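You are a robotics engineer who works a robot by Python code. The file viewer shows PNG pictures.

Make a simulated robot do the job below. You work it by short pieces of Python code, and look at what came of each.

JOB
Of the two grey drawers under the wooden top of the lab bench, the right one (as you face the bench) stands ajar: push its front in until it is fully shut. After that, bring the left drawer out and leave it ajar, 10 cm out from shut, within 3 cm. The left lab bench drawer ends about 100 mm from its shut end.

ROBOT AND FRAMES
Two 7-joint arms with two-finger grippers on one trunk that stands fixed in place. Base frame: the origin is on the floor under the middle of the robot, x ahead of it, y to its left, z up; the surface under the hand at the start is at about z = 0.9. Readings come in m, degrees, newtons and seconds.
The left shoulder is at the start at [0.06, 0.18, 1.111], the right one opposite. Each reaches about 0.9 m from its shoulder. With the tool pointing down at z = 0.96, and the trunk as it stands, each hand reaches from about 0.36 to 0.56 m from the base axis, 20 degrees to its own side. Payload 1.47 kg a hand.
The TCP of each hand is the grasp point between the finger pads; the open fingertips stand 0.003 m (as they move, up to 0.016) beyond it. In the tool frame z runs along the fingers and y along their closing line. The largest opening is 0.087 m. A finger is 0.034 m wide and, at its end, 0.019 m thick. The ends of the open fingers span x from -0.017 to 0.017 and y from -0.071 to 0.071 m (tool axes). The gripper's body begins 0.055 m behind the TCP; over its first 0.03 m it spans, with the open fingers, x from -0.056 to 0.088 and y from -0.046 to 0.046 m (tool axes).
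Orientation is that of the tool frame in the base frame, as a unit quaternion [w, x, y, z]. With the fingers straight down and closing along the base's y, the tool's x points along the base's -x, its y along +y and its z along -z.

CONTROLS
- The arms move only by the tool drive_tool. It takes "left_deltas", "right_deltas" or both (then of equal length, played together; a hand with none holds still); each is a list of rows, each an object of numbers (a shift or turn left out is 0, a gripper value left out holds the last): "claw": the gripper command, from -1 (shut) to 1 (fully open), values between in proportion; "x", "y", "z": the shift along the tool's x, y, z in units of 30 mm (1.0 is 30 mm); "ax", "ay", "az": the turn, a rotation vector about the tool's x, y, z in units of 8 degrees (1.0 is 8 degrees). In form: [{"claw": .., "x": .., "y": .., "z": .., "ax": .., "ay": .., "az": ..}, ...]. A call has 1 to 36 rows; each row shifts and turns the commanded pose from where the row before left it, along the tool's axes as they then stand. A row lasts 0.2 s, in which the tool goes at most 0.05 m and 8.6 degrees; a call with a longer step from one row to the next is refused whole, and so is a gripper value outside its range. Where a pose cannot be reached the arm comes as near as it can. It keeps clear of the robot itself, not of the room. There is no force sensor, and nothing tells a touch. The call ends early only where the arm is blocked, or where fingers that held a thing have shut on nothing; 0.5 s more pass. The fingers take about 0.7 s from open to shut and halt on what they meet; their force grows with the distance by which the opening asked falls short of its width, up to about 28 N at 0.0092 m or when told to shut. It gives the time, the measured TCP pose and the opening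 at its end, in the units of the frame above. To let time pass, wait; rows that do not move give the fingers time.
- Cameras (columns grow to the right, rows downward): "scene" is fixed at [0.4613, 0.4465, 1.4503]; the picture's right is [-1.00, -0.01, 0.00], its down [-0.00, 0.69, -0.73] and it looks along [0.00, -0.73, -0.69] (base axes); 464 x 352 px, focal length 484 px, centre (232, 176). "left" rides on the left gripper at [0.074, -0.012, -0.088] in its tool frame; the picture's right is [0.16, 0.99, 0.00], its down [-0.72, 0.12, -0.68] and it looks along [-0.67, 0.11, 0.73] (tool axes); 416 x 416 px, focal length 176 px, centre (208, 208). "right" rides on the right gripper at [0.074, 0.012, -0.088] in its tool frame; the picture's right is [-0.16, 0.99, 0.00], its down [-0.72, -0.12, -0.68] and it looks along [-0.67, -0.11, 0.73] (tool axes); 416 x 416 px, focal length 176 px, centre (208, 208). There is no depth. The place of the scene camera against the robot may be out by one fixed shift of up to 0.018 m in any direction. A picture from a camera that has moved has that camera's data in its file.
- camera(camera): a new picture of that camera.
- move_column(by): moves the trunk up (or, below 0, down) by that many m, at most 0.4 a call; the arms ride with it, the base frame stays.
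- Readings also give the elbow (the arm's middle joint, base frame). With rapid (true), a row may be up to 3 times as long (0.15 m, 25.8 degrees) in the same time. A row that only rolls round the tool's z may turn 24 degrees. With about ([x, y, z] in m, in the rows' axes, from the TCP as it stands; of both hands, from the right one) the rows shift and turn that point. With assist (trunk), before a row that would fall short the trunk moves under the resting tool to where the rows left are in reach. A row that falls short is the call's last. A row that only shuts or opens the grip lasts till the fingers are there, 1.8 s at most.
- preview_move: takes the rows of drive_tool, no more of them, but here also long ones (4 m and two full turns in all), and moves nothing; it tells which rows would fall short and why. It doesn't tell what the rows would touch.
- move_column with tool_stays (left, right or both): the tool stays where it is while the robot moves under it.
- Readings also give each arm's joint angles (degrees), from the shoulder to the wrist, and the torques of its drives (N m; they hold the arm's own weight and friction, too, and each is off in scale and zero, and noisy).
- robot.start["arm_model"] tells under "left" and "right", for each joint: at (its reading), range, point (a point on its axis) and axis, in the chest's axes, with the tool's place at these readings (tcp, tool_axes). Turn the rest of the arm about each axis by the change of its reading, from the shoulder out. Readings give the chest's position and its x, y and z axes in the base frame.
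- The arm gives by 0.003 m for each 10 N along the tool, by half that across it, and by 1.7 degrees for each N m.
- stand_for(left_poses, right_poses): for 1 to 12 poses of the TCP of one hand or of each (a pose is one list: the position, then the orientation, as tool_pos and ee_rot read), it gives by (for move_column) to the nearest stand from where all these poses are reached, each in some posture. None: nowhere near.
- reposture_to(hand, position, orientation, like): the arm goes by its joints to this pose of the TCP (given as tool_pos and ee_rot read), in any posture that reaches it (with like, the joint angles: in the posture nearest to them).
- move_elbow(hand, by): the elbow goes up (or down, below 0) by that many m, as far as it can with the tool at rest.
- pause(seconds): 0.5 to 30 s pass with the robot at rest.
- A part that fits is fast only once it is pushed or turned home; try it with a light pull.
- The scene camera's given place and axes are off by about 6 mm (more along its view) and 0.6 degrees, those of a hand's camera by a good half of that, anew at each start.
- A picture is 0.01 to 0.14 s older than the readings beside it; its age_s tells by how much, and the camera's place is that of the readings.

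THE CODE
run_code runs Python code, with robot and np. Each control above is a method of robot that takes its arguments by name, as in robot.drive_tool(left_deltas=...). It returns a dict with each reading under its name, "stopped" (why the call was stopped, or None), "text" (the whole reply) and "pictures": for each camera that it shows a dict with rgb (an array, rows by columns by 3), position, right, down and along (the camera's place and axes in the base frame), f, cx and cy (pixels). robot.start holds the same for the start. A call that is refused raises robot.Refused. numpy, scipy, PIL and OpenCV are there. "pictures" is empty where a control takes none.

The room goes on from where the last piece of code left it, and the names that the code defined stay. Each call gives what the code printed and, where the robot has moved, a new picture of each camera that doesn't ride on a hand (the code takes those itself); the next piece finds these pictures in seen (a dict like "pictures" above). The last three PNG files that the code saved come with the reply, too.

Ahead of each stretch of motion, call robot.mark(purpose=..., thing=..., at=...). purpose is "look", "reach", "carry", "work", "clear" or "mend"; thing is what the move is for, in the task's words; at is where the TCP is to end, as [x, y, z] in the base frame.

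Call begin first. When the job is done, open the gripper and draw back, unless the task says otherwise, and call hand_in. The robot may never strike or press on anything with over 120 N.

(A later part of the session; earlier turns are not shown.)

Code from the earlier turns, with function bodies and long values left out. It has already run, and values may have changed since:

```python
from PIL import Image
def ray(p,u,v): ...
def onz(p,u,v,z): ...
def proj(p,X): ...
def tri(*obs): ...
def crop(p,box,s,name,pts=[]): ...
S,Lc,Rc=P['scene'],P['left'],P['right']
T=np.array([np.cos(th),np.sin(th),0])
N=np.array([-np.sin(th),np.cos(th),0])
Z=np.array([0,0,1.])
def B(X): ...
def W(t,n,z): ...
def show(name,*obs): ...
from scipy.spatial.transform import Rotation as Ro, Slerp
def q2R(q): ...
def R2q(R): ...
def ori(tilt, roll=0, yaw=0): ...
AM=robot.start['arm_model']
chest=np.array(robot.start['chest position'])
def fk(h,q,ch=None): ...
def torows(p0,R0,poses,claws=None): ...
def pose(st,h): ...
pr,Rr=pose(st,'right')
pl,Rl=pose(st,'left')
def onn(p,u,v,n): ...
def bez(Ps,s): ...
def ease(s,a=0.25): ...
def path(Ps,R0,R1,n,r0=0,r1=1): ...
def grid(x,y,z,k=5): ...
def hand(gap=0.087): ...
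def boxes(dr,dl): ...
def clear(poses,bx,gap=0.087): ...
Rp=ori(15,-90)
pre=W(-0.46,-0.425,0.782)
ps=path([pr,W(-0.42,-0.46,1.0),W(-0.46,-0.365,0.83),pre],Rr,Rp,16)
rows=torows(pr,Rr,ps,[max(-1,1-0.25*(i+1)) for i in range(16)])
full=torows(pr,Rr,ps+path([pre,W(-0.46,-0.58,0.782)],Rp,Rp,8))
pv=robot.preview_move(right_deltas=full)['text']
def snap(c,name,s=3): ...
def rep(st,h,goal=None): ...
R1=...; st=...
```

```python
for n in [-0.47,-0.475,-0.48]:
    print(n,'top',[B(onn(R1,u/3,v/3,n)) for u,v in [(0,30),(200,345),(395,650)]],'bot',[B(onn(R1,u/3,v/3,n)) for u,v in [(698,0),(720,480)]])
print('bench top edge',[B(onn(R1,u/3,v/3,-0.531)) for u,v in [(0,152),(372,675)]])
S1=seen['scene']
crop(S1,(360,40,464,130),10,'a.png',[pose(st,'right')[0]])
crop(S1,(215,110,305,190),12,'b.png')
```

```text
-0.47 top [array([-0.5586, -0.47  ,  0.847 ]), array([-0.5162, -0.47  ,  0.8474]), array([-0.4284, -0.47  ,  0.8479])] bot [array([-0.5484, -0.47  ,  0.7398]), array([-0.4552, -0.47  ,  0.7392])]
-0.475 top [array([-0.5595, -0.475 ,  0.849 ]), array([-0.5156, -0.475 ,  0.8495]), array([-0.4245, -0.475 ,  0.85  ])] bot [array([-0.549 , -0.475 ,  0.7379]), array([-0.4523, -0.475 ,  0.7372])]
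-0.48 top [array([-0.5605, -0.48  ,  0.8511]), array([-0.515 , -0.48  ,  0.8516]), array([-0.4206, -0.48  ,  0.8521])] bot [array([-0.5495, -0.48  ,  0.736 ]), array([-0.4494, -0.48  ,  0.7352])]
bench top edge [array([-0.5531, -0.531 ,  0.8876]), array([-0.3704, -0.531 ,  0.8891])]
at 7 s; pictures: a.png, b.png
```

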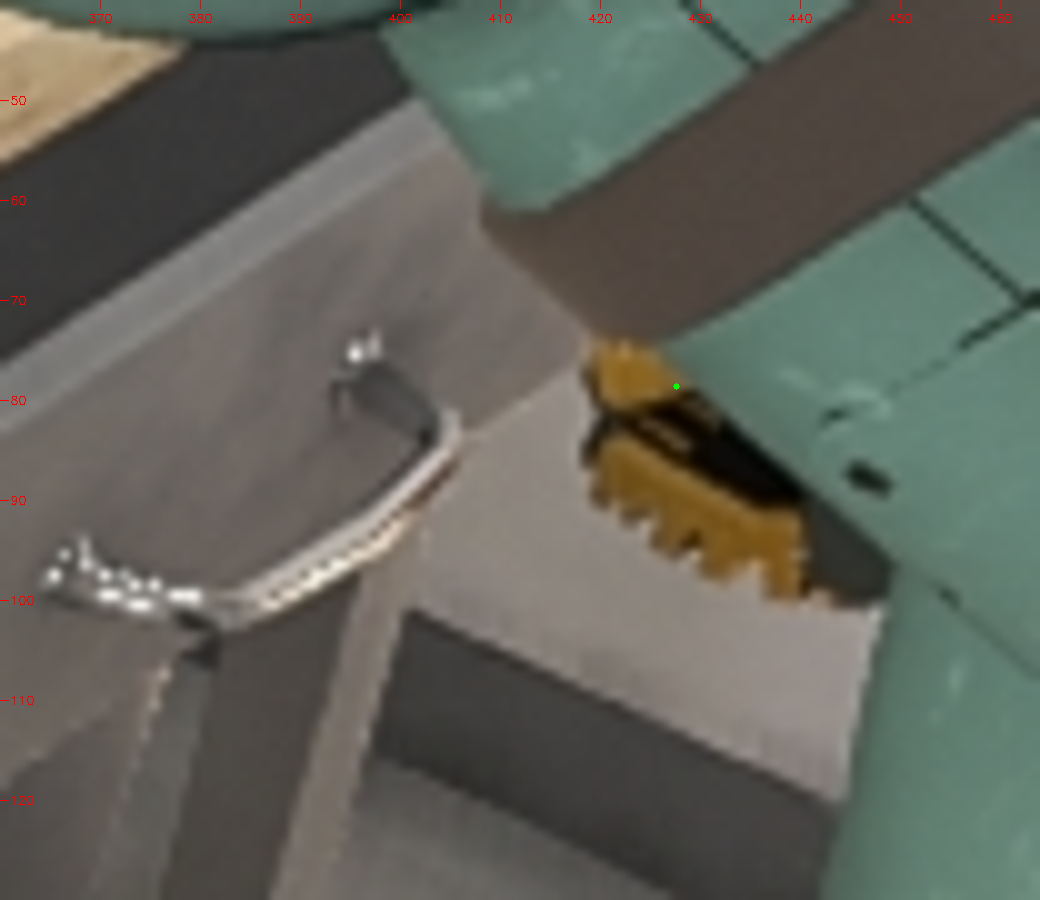

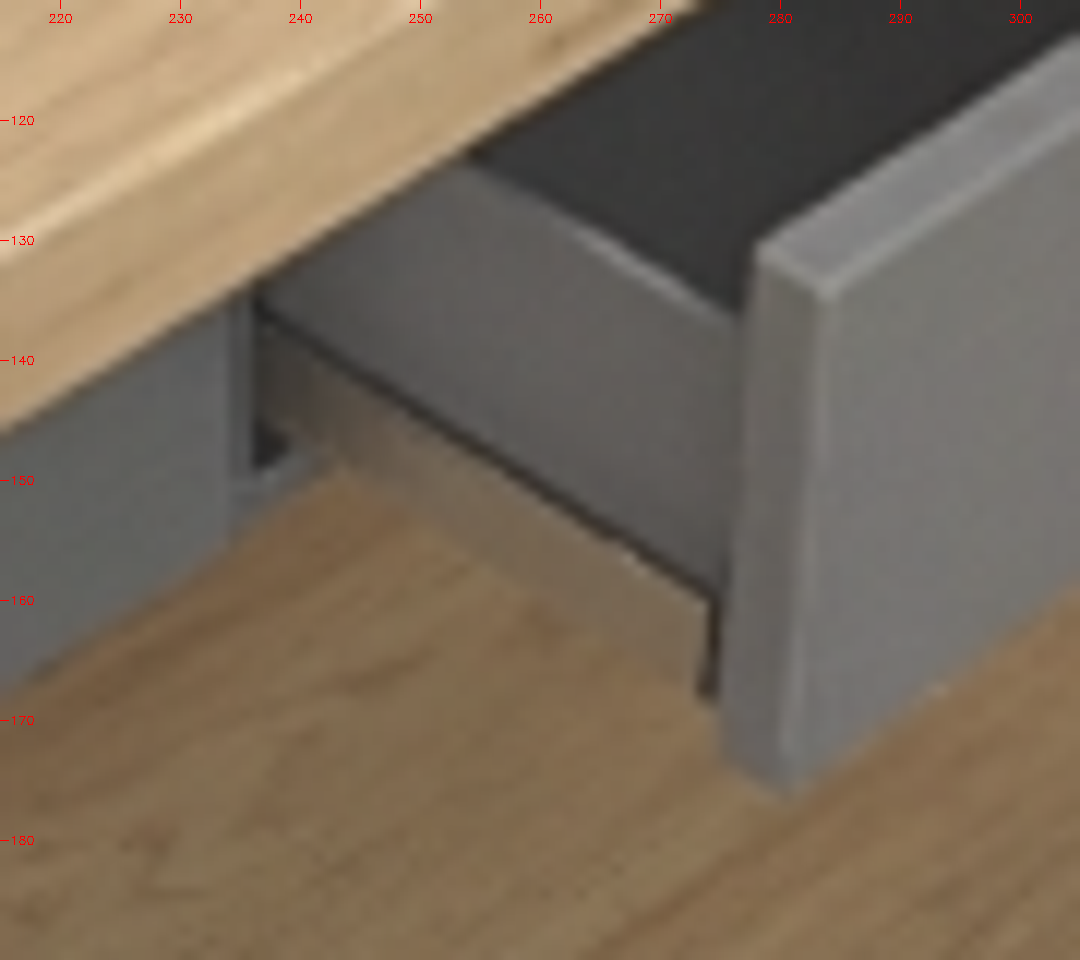

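```python
g1=W(-0.46,-0.567,0.782)
ps=path([pre,g1],Rp,Rp,13)
robot.mark(purpose='work',thing='right drawer front',at=[float(v) for v in W(-0.46,-0.578,0.782)])
st=robot.drive_tool(right_deltas=torows(pre,Rp,ps)); rep(st,'right',ps[-1])
R2=snap('right','a.png',2)
S2=robot.camera(camera='scene')['pictures']['scene']
crop(S2,(205,110,295,190),12,'b.png')
crop(S2,(200,20,464,190),5,'c.png')
```

```text
t 9.7 stopped None bench [-0.4587 -0.5669  0.7831] gap 0.0 q [-37.7, -75.8, -124.6, 98.6, -86.1, -35.4, -97.9] tau [2.87, 15.17, 3.66, -0.91, -0.15, -1.35, 0.07] elbow [-0.4466 -0.1674  1.0932] chest [0.0308, -0.0004, 1.1117]
  err [0.0013 0.0001 0.0011] [ 0.059  -0.0159 -0.0493]
at 10 s; pictures: scene, a.png, b.png, c.png
```

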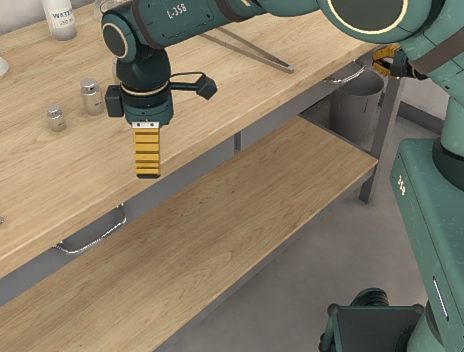

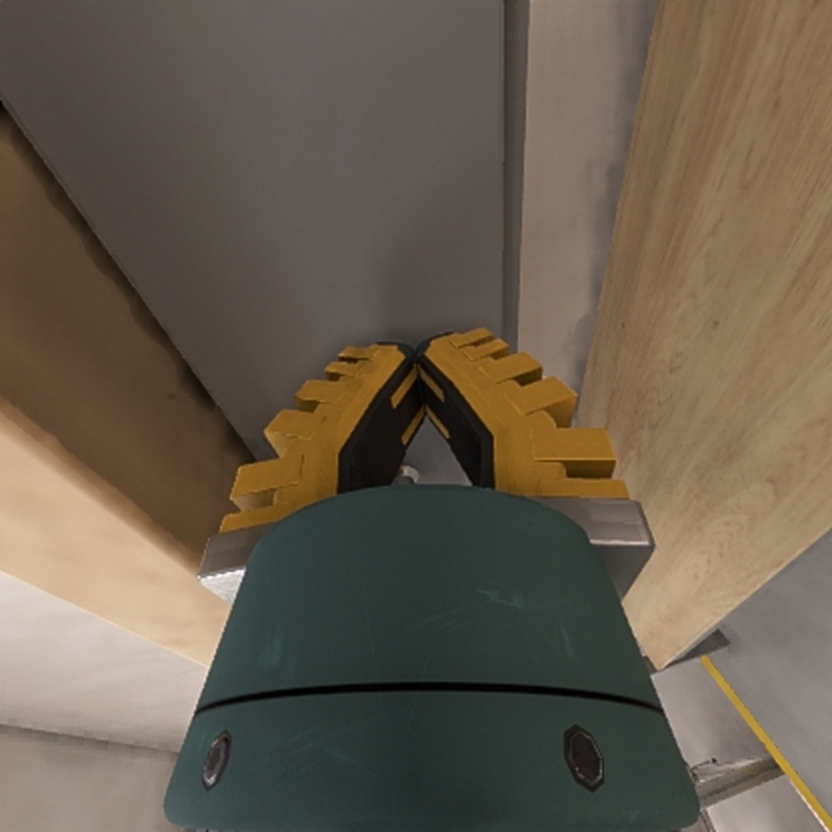

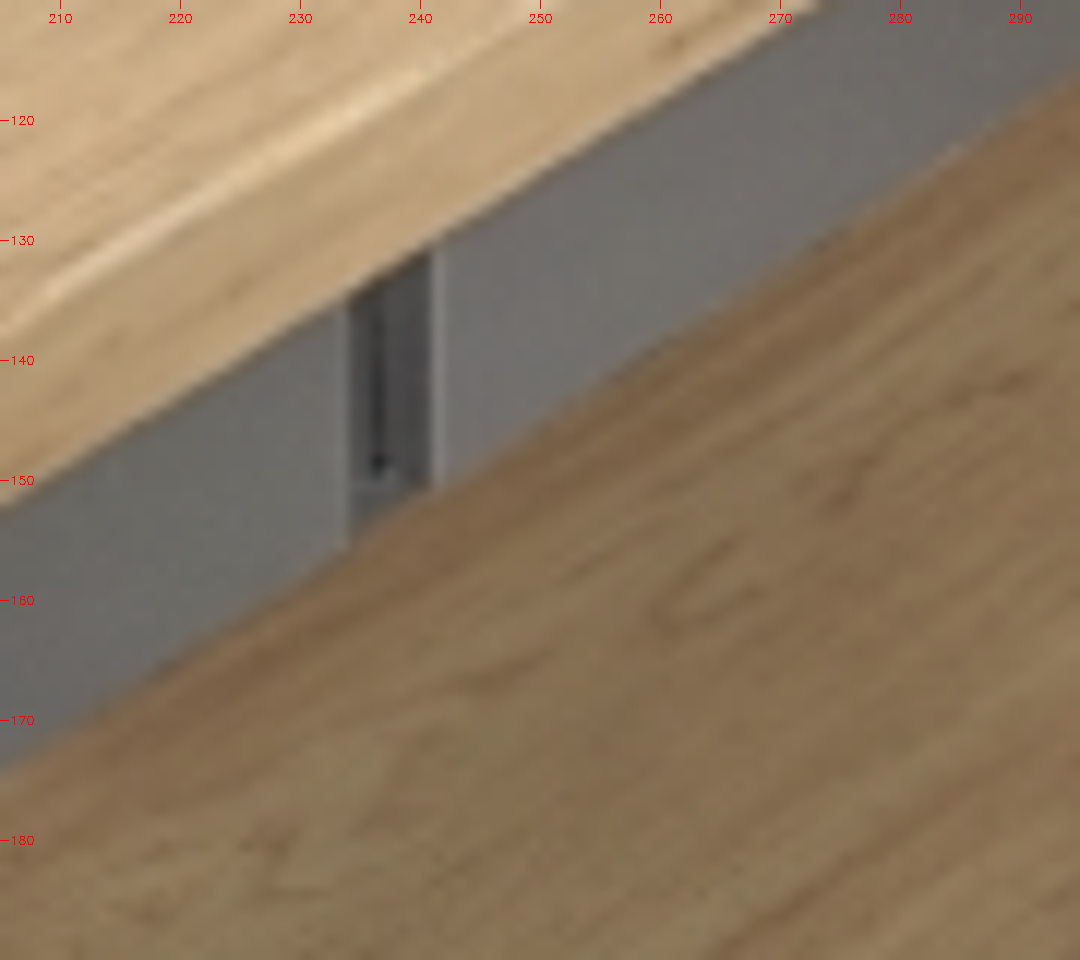

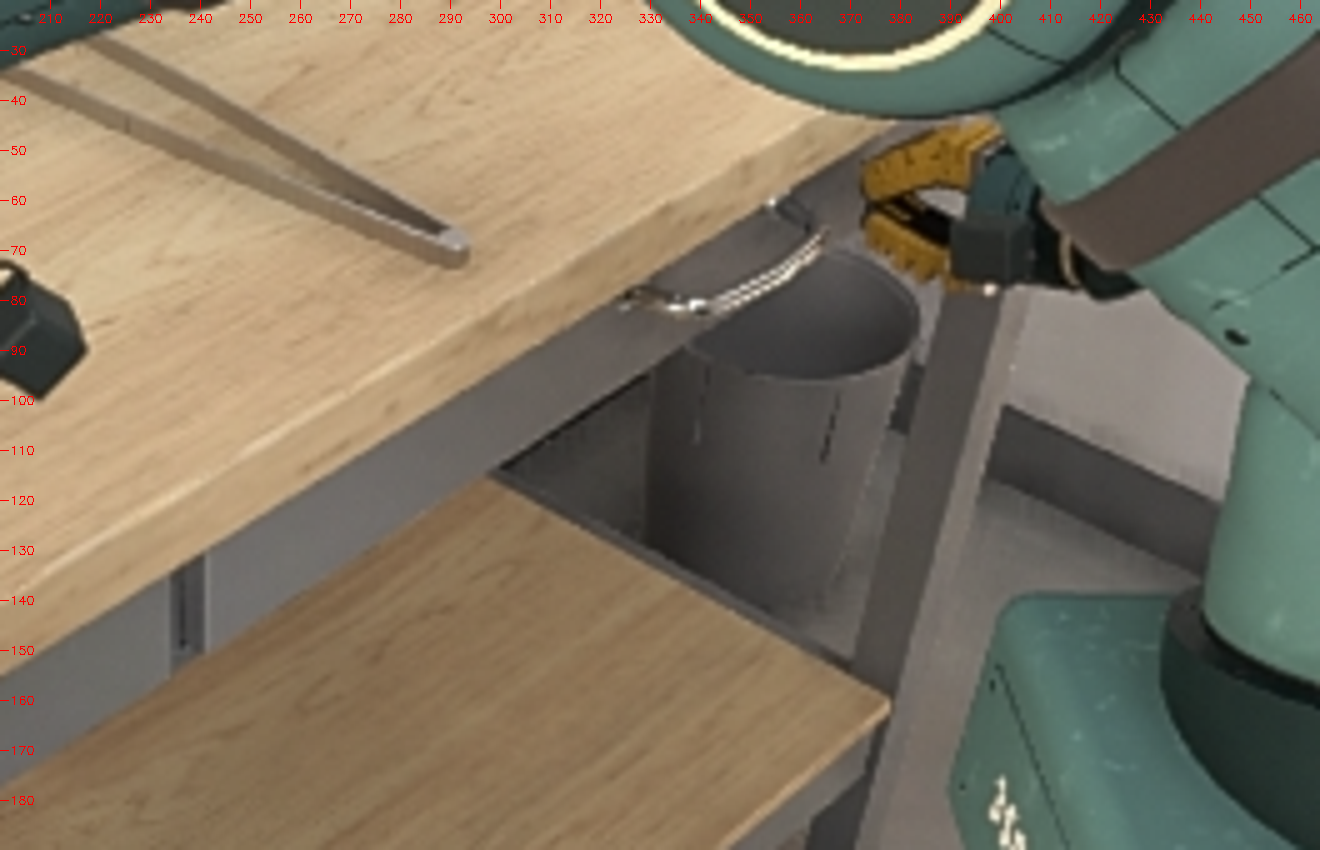

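```python
def avg(c,n=1):
    return robot.camera(camera=c)['pictures'][c]
def lower_edge(p,us,n0):
    im=p['rgb'].astype(float); g=im[...,0]-im[...,2]; out=[]
    a=proj(p,W(0.5,n0,0.7359)); b=proj(p,W(-0.2,n0,0.7359))
    for u in us:
        v0=int(a[1]+(b[1]-a[1])*(u+.5-a[0])/(b[0]-a[0])); col=g[v0-6:v0+7,u]
        lo,hi=col[:3].mean(),col[-3:].mean()
        v=v0-6+np.sum(1-(col-lo)/(hi-lo)); out.append(B(onz(p,u+.5,v,0.7359))[:2])
    return np.array(out)
for us in [range(10,50),range(135,170),range(170,200),range(200,230),range(245,270),range(270,295)]:
    print(us,np.median(lower_edge(S2,us,-0.59),axis=0))
print('R handle',[B(onz(S2,u,v,0.8)) for u,v in [(339.5,82),(354.5,75),(364.5,66.5)]])
print('R2 top',[B(onn(R2,u/2,v/2,-0.585)) for u,v in [(0,98),(255,455)]],'bot',[B(onn(R2,u/2,v/2,-0.585)) for u,v in [(505,0),(503,330)]])
```

```text
range(10, 50) [ 0.5638 -0.5865]
range(135, 170) [ 0.2985 -0.5885]
range(170, 200) [ 0.2125 -0.5897]
range(200, 230) [ 0.1267 -0.5902]
range(245, 270) [-0.008 -0.591]
range(270, 295) [-0.0971 -0.5923]
R handle [array([-0.2593, -0.5555,  0.8   ]), array([-0.3125, -0.5489,  0.8   ]), array([-0.3647, -0.5551,  0.8   ])]
R2 top [array([-0.5461, -0.585 ,  0.8453]), array([-0.4429, -0.585 ,  0.8455])] bot [array([-0.5457, -0.585 ,  0.7436]), array([-0.4665, -0.585 ,  0.7434])]
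at 10 s; pictures: none, as the robot has not moved
```

```python
g2=W(-0.46,-0.586,0.782)
ps=path([g1,g2],Rp,Rp,4)
robot.mark(purpose='work',thing='right drawer front',at=[float(v) for v in g2])
st=robot.drive_tool(right_deltas=torows(g1,Rp,ps)); rep(st,'right',ps[-1])
R3=snap('right','a.png',2)
S3=robot.camera(camera='scene')['pictures']['scene']
crop(S3,(205,110,295,190),12,'b.png')
crop(S3,(200,20,464,190),5,'c.png')
```

```text
t 11.1 stopped None bench [-0.459  -0.5786  0.7809] gap 0.0 q [-39.3, -76.2, -124.2, 97.0, -85.7, -34.6, -97.6] tau [-1.98, 17.31, 8.46, -2.23, 0.16, -2.57, 0.13] elbow [-0.4469 -0.1724  1.089 ] chest [0.0301, 0.0006, 1.112]
  err [ 0.001   0.0074 -0.0011] [ 0.0934 -0.1001  0.0153]
at 11 s; pictures: scene, a.png, b.png, c.png
```

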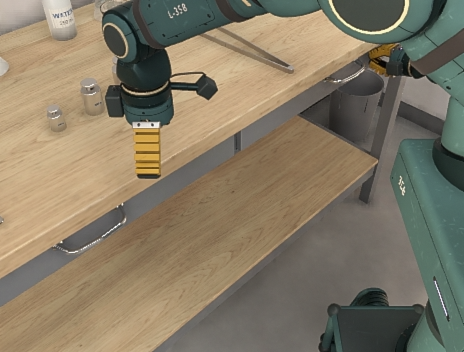

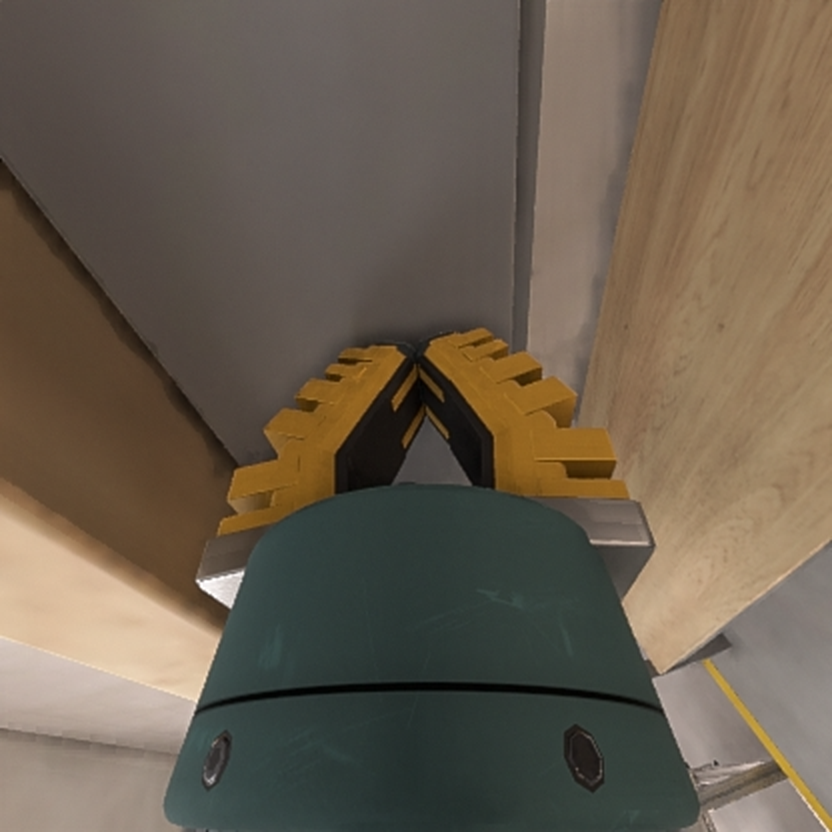

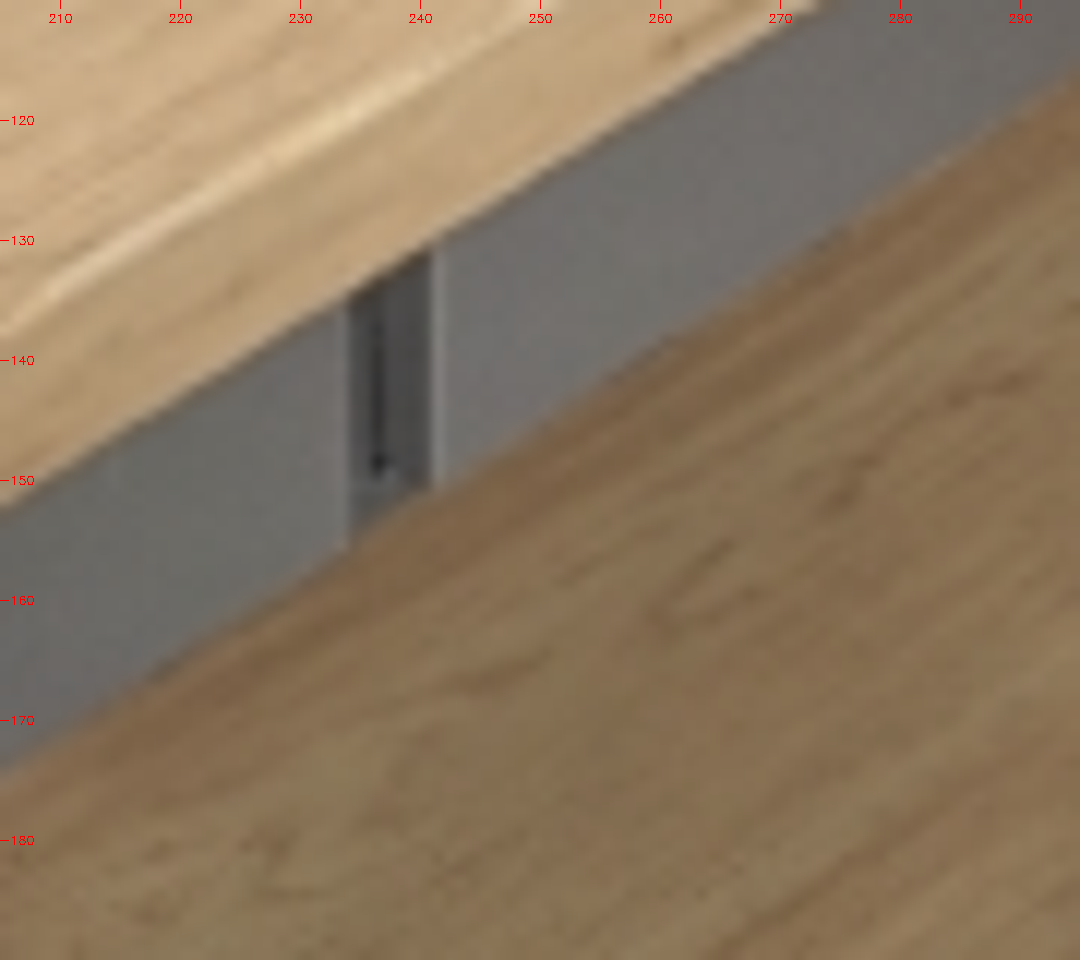

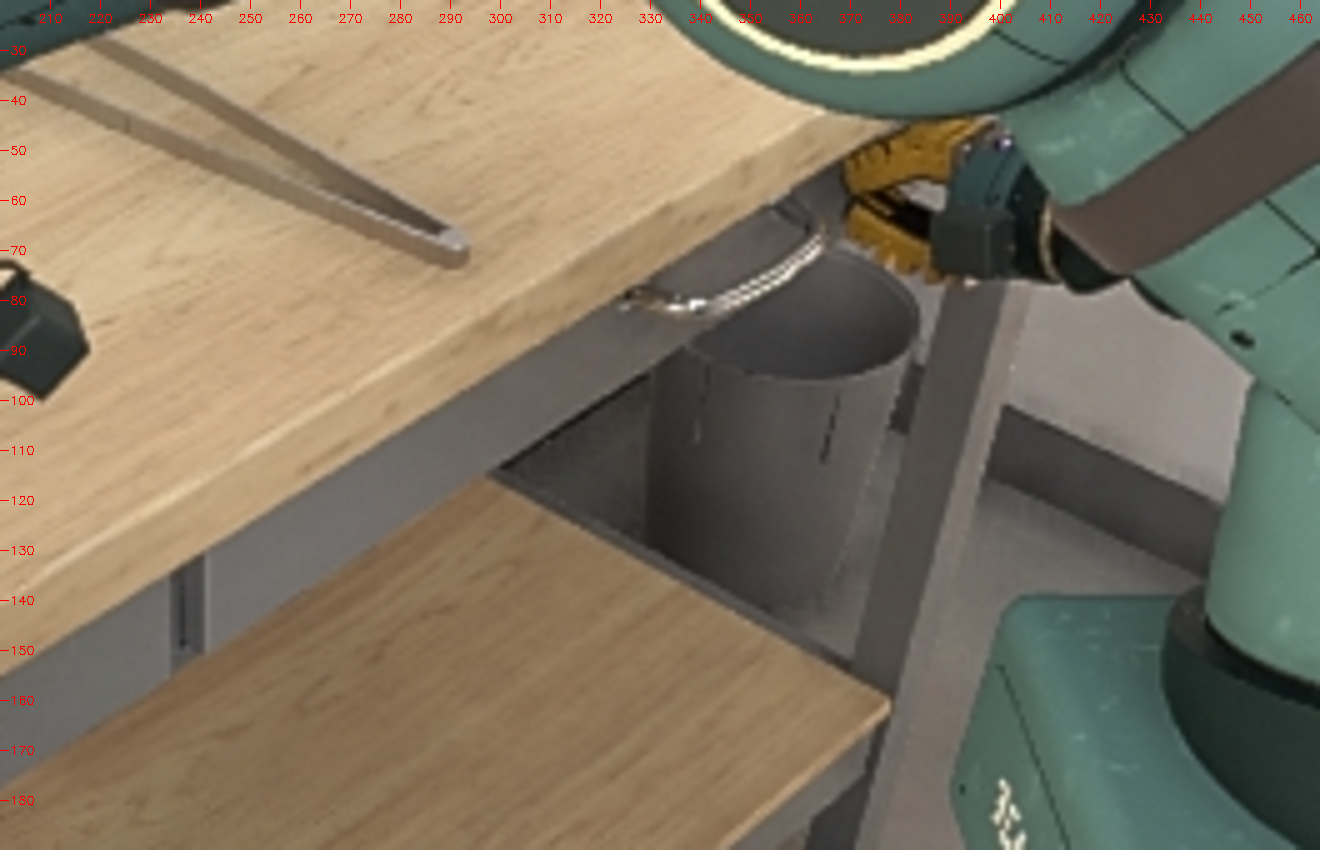

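```python
g3=W(-0.46,-0.46,0.785)
ps=path([g2,g3],Rp,Rp,7)
robot.mark(purpose='clear',thing='right drawer front',at=[float(v) for v in g3])
st=robot.drive_tool(right_deltas=torows(g2,Rp,ps,[None,None,None,-0.5,0,0.5,1])); rep(st,'right',ps[-1])
pl,Rl=pose(st,'left')
Rg=ori(12,-90,0.5)
hc=W(0.435,-0.547,0.794)
preL=hc-0.055*Rg[:,2]
psL=path([pl,W(0.38,-0.42,0.94),hc-0.15*Rg[:,2],preL],Rl,Rg,15)
clL=[1-0.8*min(1,(i+1)/8) for i in range(15)]
rowsL=torows(pl,Rl,psL,clL)
print(max(np.linalg.norm([r['ax'],r['ay'],r['az']])*8 for r in rowsL),max(np.linalg.norm([r['x'],r['y'],r['z']])*.03 for r in rowsL))
print(clear(psL,boxes(0,0),0.087),clear([(hc+0.004*Rg[:,2],Rg)],boxes(0,0),0.052))
print(robot.preview_move(left_deltas=torows(pl,Rl,psL+[(hc,Rg),(hc+0.1*N,Rg),(hc+0.18*N+0.02*Z,Rg)]))['text'])
```

```text
t 12.9 stopped None bench [-0.4579 -0.4599  0.7844] gap 0.0873 q [-25.6, -74.5, -129.3, 106.9, -95.4, -41.6, -95.4] tau [4.36, 14.91, 3.23, -0.17, -0.15, -1.34, 0.06] elbow [-0.4404 -0.0912  1.1231] chest [0.0307, 0.0002, 1.1118]
  err [ 0.0021  0.0001 -0.0006] [-0.1468  0.3538 -0.0902]
7.830353697860653 0.022433931500965232
{'top': 0.006, 'rd': 0.26, 'ld': 0.063, 'rh': 0.552} {'top': 0.009, 'rd': 0.304, 'ld': 0.007, 'rh': 0.588}
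every row is in reach
at 13 s; pictures: scene
```

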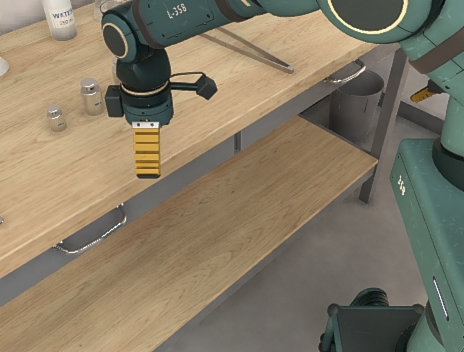

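```python
Rg=ori(10,-90,0.5)
preL=hc-0.06*Rg[:,2]
psL=path([pl,W(0.38,-0.41,0.94),hc-0.15*Rg[:,2],preL],Rl,Rg,15)
clL=[1-1.0*min(1,(i+1)/7) for i in range(15)]
rowsL=torows(pl,Rl,psL,clL)
print(clear(psL[:7],boxes(0,0),0.087),clear(psL[7:],boxes(0,0),0.046))
pv=robot.preview_move(left_deltas=torows(pl,Rl,psL+[(hc,Rg),(hc+0.1*N,Rg),(hc+0.18*N+0.02*Z,Rg)]))['text'];print(pv)
if pv.startswith('every'):
    robot.mark(purpose='reach',thing='left drawer handle',at=[float(v) for v in hc])
    st=robot.drive_tool(left_deltas=rowsL); rep(st,'left',psL[-1])
    L1=snap('left','a.png',3)
    S4=snap('scene','b.png',3)
```

```text
{'top': 0.05, 'rd': 0.26, 'ld': 0.119, 'rh': 0.552} {'top': 0.02, 'rd': 0.329, 'ld': 0.072, 'rh': 0.598}
every row is in reach
t 16.3 stopped None bench [ 0.433  -0.4887  0.8027] gap 0.0456 q [42.9, 101.4, 54.9, 91.8, -45.2, -17.5, 23.1] tau [-5.77, -14.35, 8.61, 4.27, -0.19, -0.64, -0.11] elbow [0.4875 0.0143 0.9507] chest [0.0296, -0.0005, 1.1118]
  err [-0.0015 -0.0008 -0.0017] [-0.2798  0.0928 -0.2227]
at 16 s; pictures: scene, a.png, b.png
```

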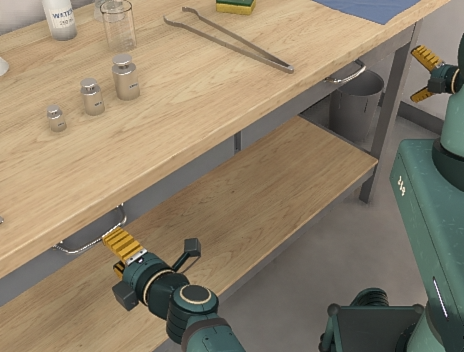

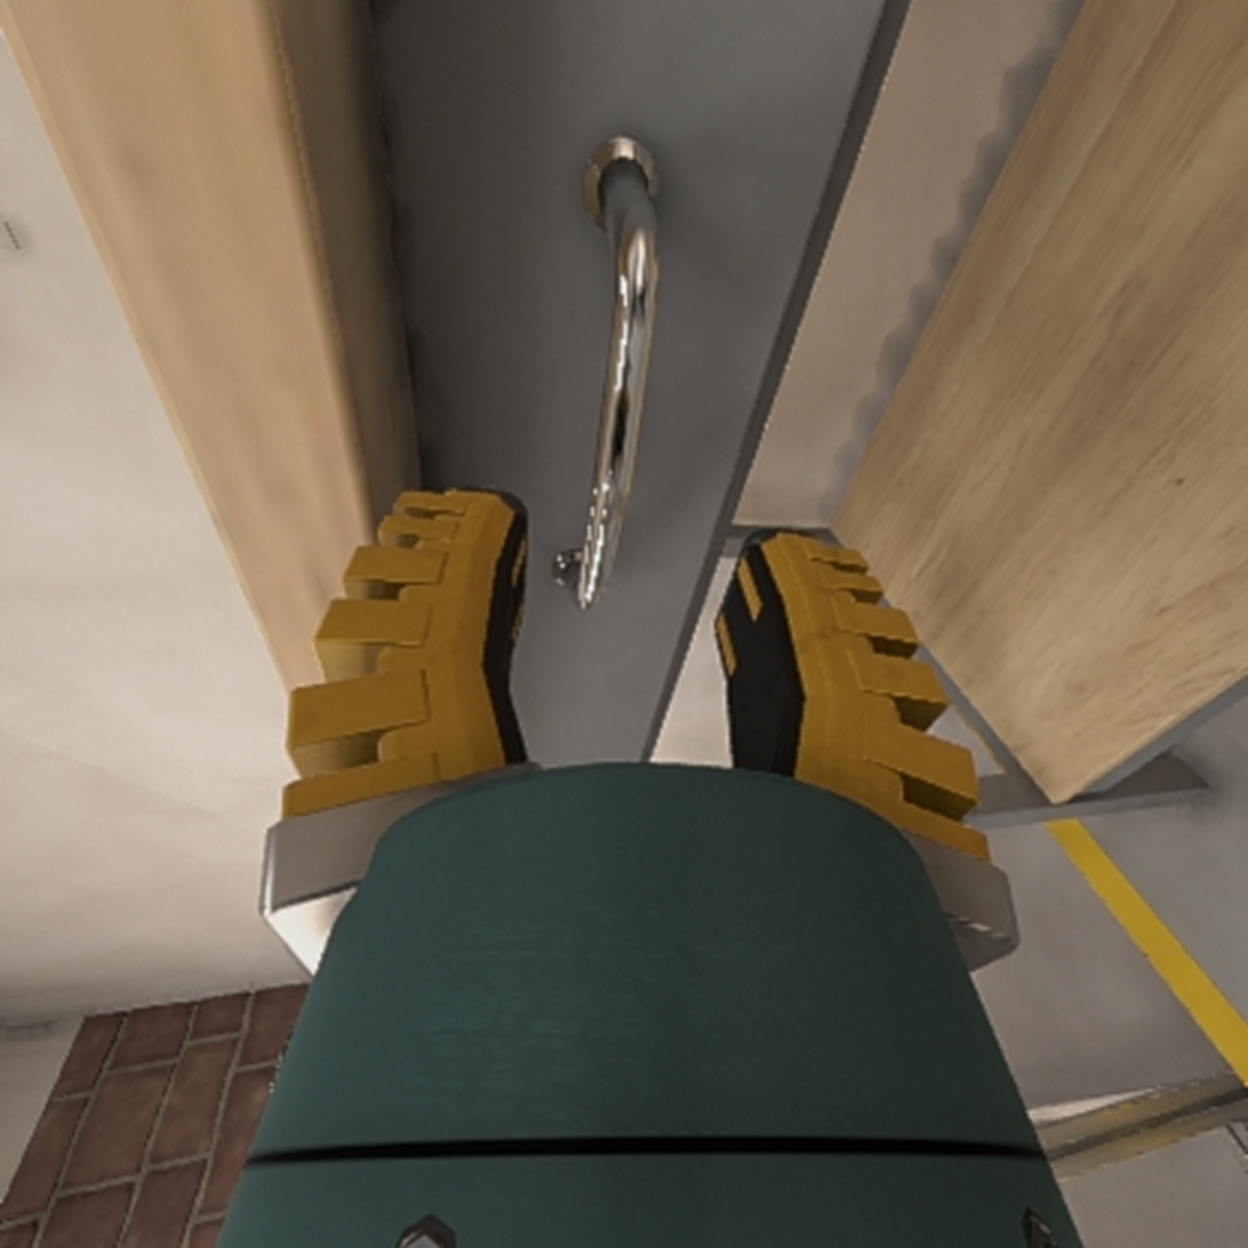

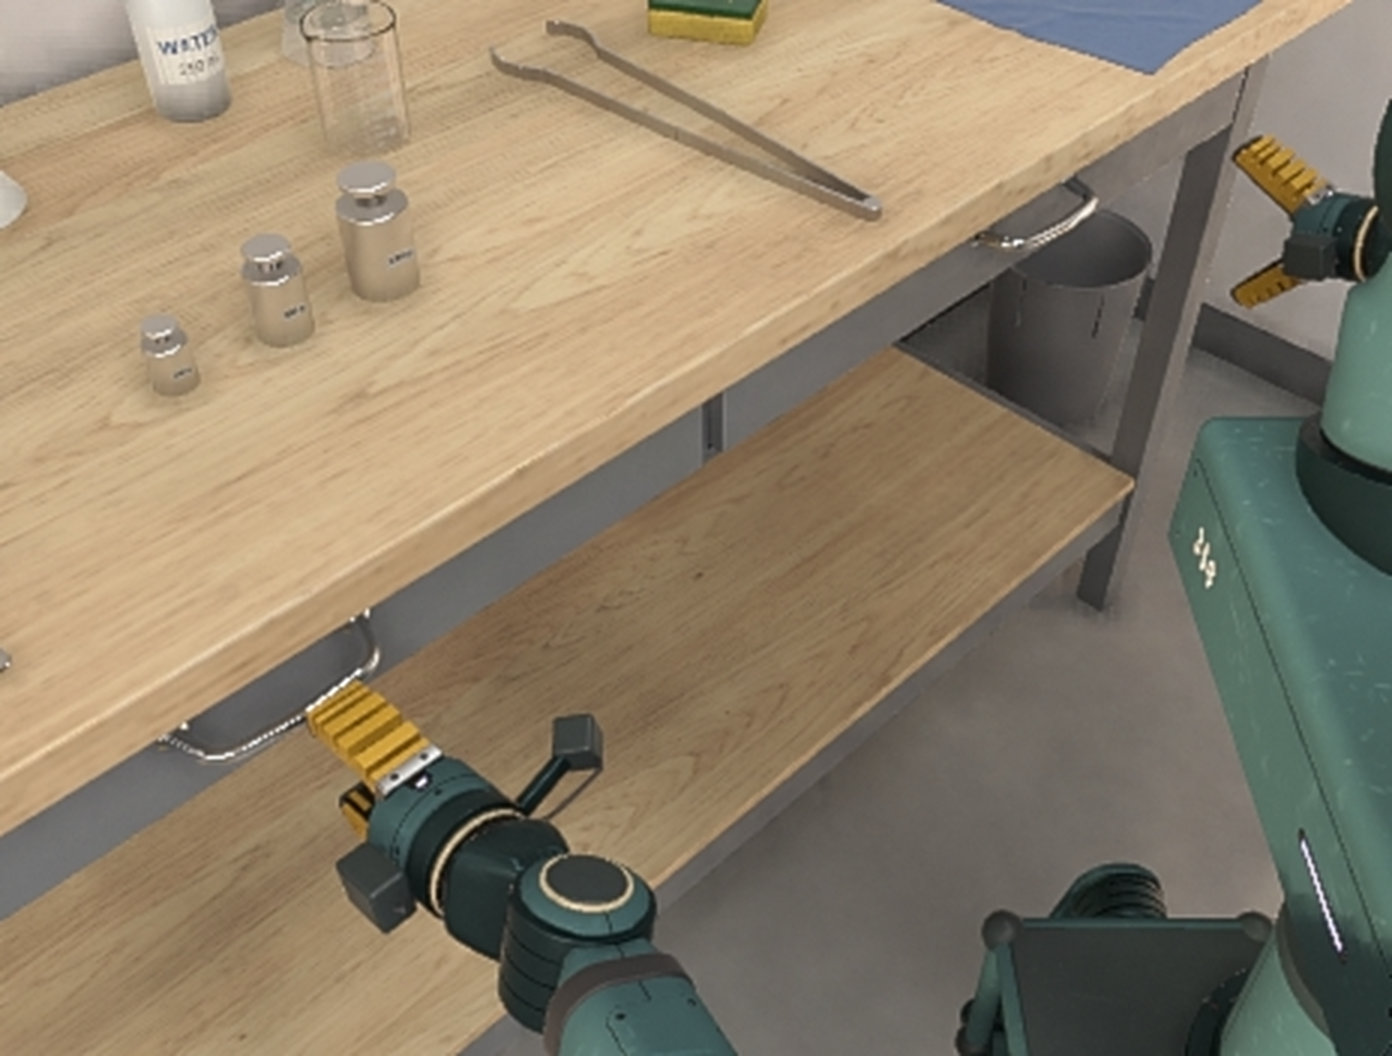

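```python
show('right foot',(L1,621/3,183/3),(S,119.5,205))
show('left foot',(L1,571/3,569/3),(S,57,245))
show('right corner',(L1,635/3,265/3),(Lc,195,165.5))
show('mid',(L1,614/3,470/3),(Lc,212,181))
show('left corner',(L1,590/3,595/3),(Lc,224.5,200))
for n in [-0.585,-0.59]: print([B(onn(L1,u/3,v/3,n)) for u,v in [(621,183),(571,569)]])
print(B(onn(L1,614/3,470/3,-0.547)),B(onz(Lc,212,181,0.794)))
crop(L1,(140,20,280,240),5,'a.png',[hc,pose(st,'left')[0]])
```

```text
right foot [ 0.6727 -0.1597  0.7999] bench [ 0.3689 -0.5848  0.7999] [0.0014, 0.0014]
left foot [ 0.7619 -0.0677  0.8006] bench [ 0.497  -0.5815  0.8006] [0.0004, 0.0004]
right corner [ 0.661  -0.124   0.8009] bench [ 0.3856 -0.5511  0.8009] [0.0036, 0.0036]
mid [ 0.692  -0.0875  0.7981] bench [ 0.4332 -0.5466  0.7981] [0.001, 0.001]
left corner [ 0.7339 -0.054   0.7981] bench [ 0.4865 -0.5521  0.7981] [0.0008, 0.0008]
[array([ 0.3701, -0.585 ,  0.7991]), array([ 0.4994, -0.585 ,  0.8002])]
[array([ 0.3704, -0.59  ,  0.7982]), array([ 0.5033, -0.59  ,  0.7993])]
[ 0.4323 -0.547   0.7978] [ 0.4366 -0.548   0.794 ]
at 16 s; pictures: a.png
```

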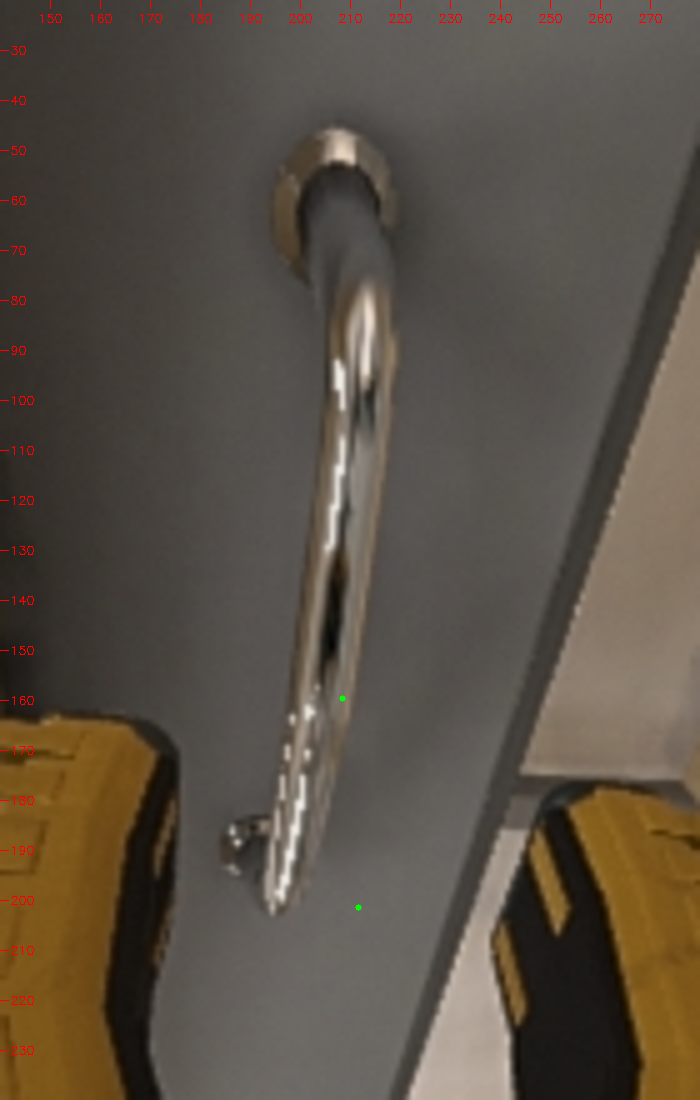

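```python
gL=W(0.434,-0.549,0.798)
ps=path([preL,gL],Rg,Rg,6)
robot.mark(purpose='reach',thing='left drawer handle',at=[float(v) for v in gL])
st=robot.drive_tool(left_deltas=torows(preL,Rg,ps)+[{'claw':-1}]); rep(st,'left',ps[-1])
L2=snap('left','a.png',2)
S5=robot.camera(camera='scene')['pictures']['scene']; crop(S5,(30,170,190,310),6,'b.png')
```

```text
t 18.9 stopped None bench [ 0.4329 -0.5524  0.7978] gap 0.0065 q [34.6, 107.2, 60.2, 78.3, -47.7, -12.6, 24.7] tau [-4.93, -14.33, 7.93, 3.65, -0.13, -0.31, 0.05] elbow [ 0.4627 -0.0422  0.9362] chest [0.0298, -0.0007, 1.1117]
  err [-0.0011 -0.0034 -0.0002] [-0.1705  0.1944 -0.1696]
at 19 s; pictures: scene, a.png, b.png
```

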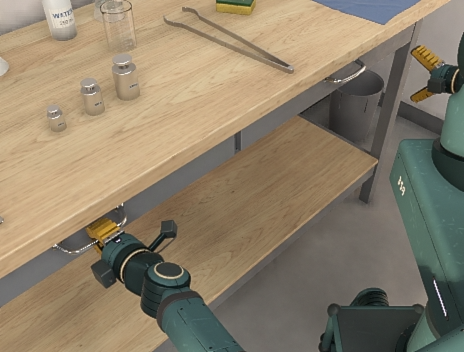

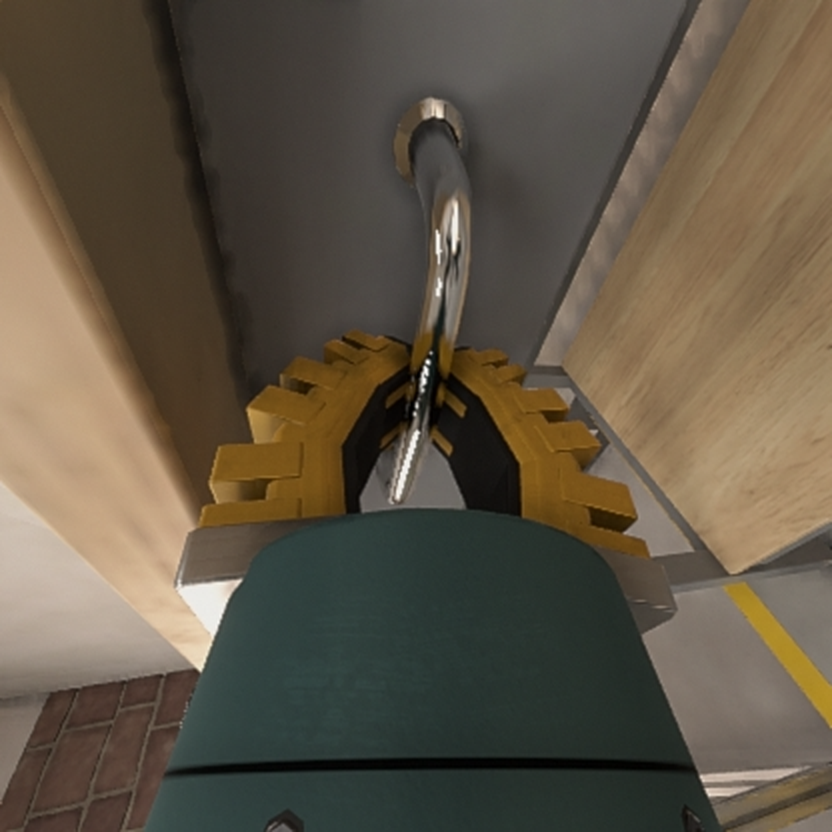

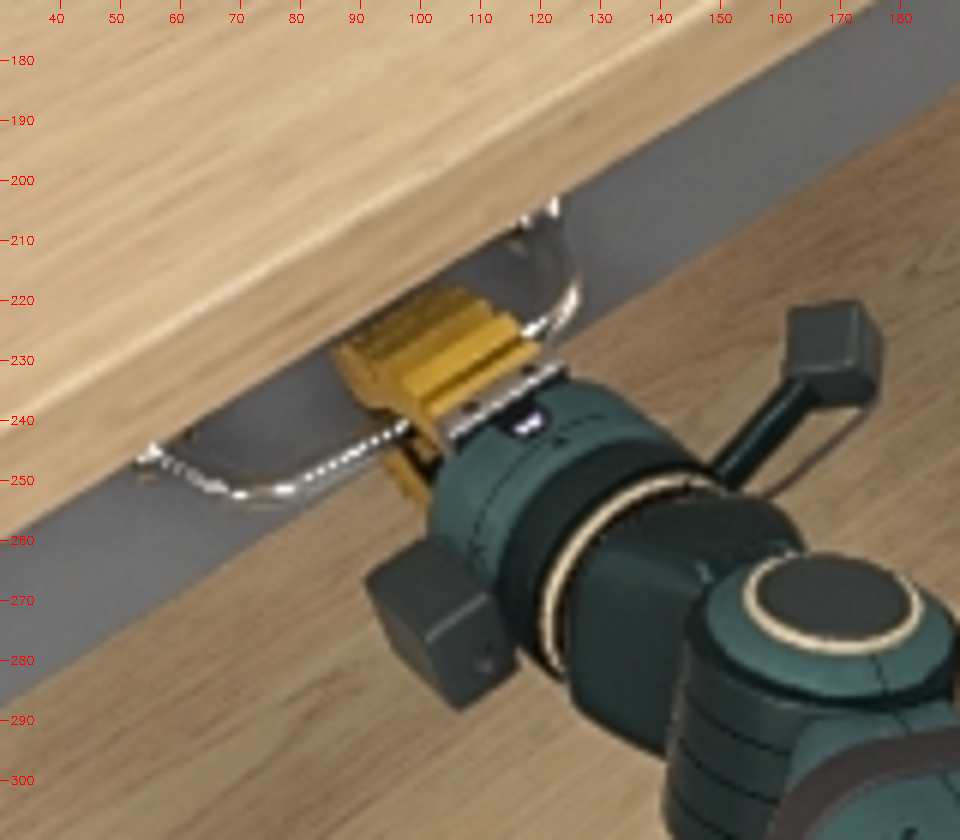

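```python
N2=Ro.from_euler('z',0.4,degrees=True).apply(N)
oL=gL+0.100*N2
ps=path([gL,oL],Rg,Rg,11)
robot.mark(purpose='work',thing='left drawer',at=[float(v) for v in oL])
st=robot.drive_tool(left_deltas=torows(gL,Rg,ps)); rep(st,'left',ps[-1])
L3=snap('left','a.png',2)
S6=snap('scene','b.png',3)
```

```text
t 21.4 stopped None bench [ 0.4319 -0.4512  0.7972] gap 0.0015 q [48.6, 100.2, 53.0, 97.7, -47.3, -18.4, 22.8] tau [-4.66, -13.21, 9.87, 4.71, -0.48, -0.95, -0.08] elbow [0.4893 0.0478 0.9449] chest [0.03, -0.0006, 1.1122]
  err [-0.0014 -0.0022 -0.0008] [-0.3612  0.0593 -0.1947]
at 21 s; pictures: scene, a.png, b.png
```

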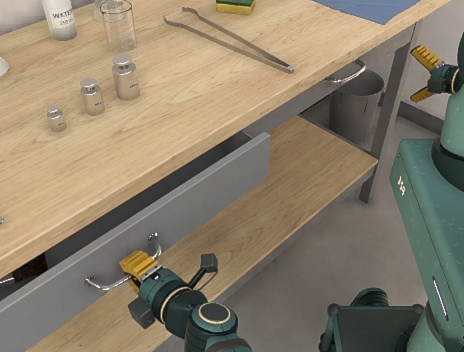

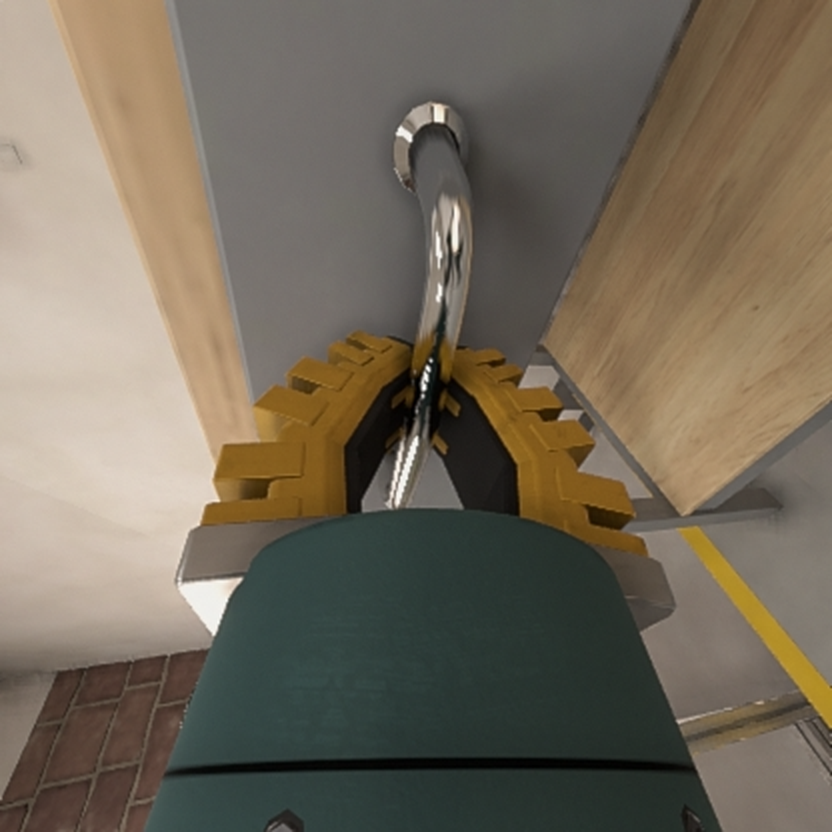

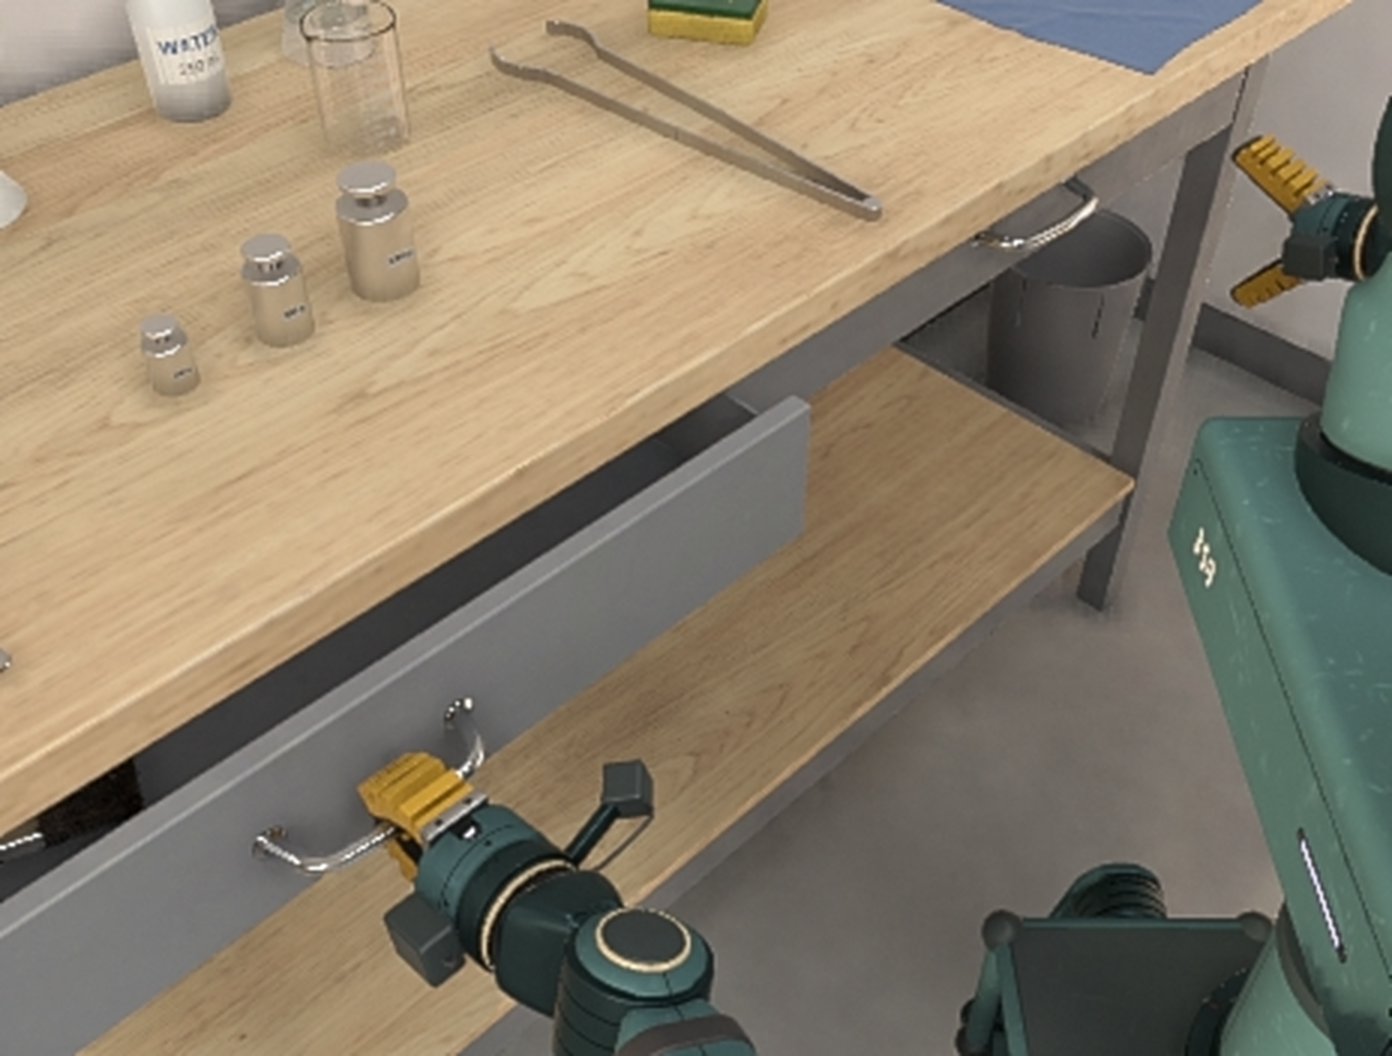

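```python
d1=B(onz(S6,802/3,533/3,0.7359))-B(onz(S,234,155.5,0.7359)); d2=B(onz(S6,315/3,868/3,0.799))-B(onz(S,73,253,0.799))
print(d1,d2)
eL=oL-0.085*Rg[:,2]
ps=path([oL,eL],Rg,Rg,6)
rows=[{'claw':1}]+torows(oL,Rg,ps)
pv=robot.preview_move(left_deltas=rows)['text'];print(pv)
if abs(d1[1]-0.1)<0.012 and pv.startswith('every'):
    robot.mark(purpose='clear',thing='left drawer handle',at=[float(v) for v in eL])
    st=robot.drive_tool(left_deltas=rows); rep(st,'left',ps[-1])
    L4=snap('left','a.png',2)
    S7=snap('scene','b.png',3)
    for us in [range(235,260)]: print('left front lower edge',np.median(lower_edge(S7,us,-0.49),axis=0))
    print('right front lower edge now / when pressed',np.median(lower_edge(S7,range(276,295),-0.59),axis=0),np.median(lower_edge(S3,range(276,295),-0.59),axis=0))
```

```text
[-0.0009  0.1014  0.    ] [0.001  0.0978 0.    ]
every row is in reach
t 23.9 stopped None bench [ 0.4316 -0.3661  0.8127] gap 0.087 q [60.6, 94.3, 50.5, 111.7, -49.2, -19.5, 21.3] tau [-4.82, -11.75, 8.56, 4.49, -0.45, -0.47, -0.01] elbow [0.4987 0.1335 0.961 ] chest [0.0296, -0.0005, 1.1121]
  err [-0.001  -0.0008 -0.0001] [-0.0019 -0.0771  0.0011]
left front lower edge [ 0.1281 -0.4889]
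right front lower edge now / when pressed [-0.1085 -0.5926] [-0.1085 -0.5927]
at 24 s; pictures: scene, a.png, b.png
```

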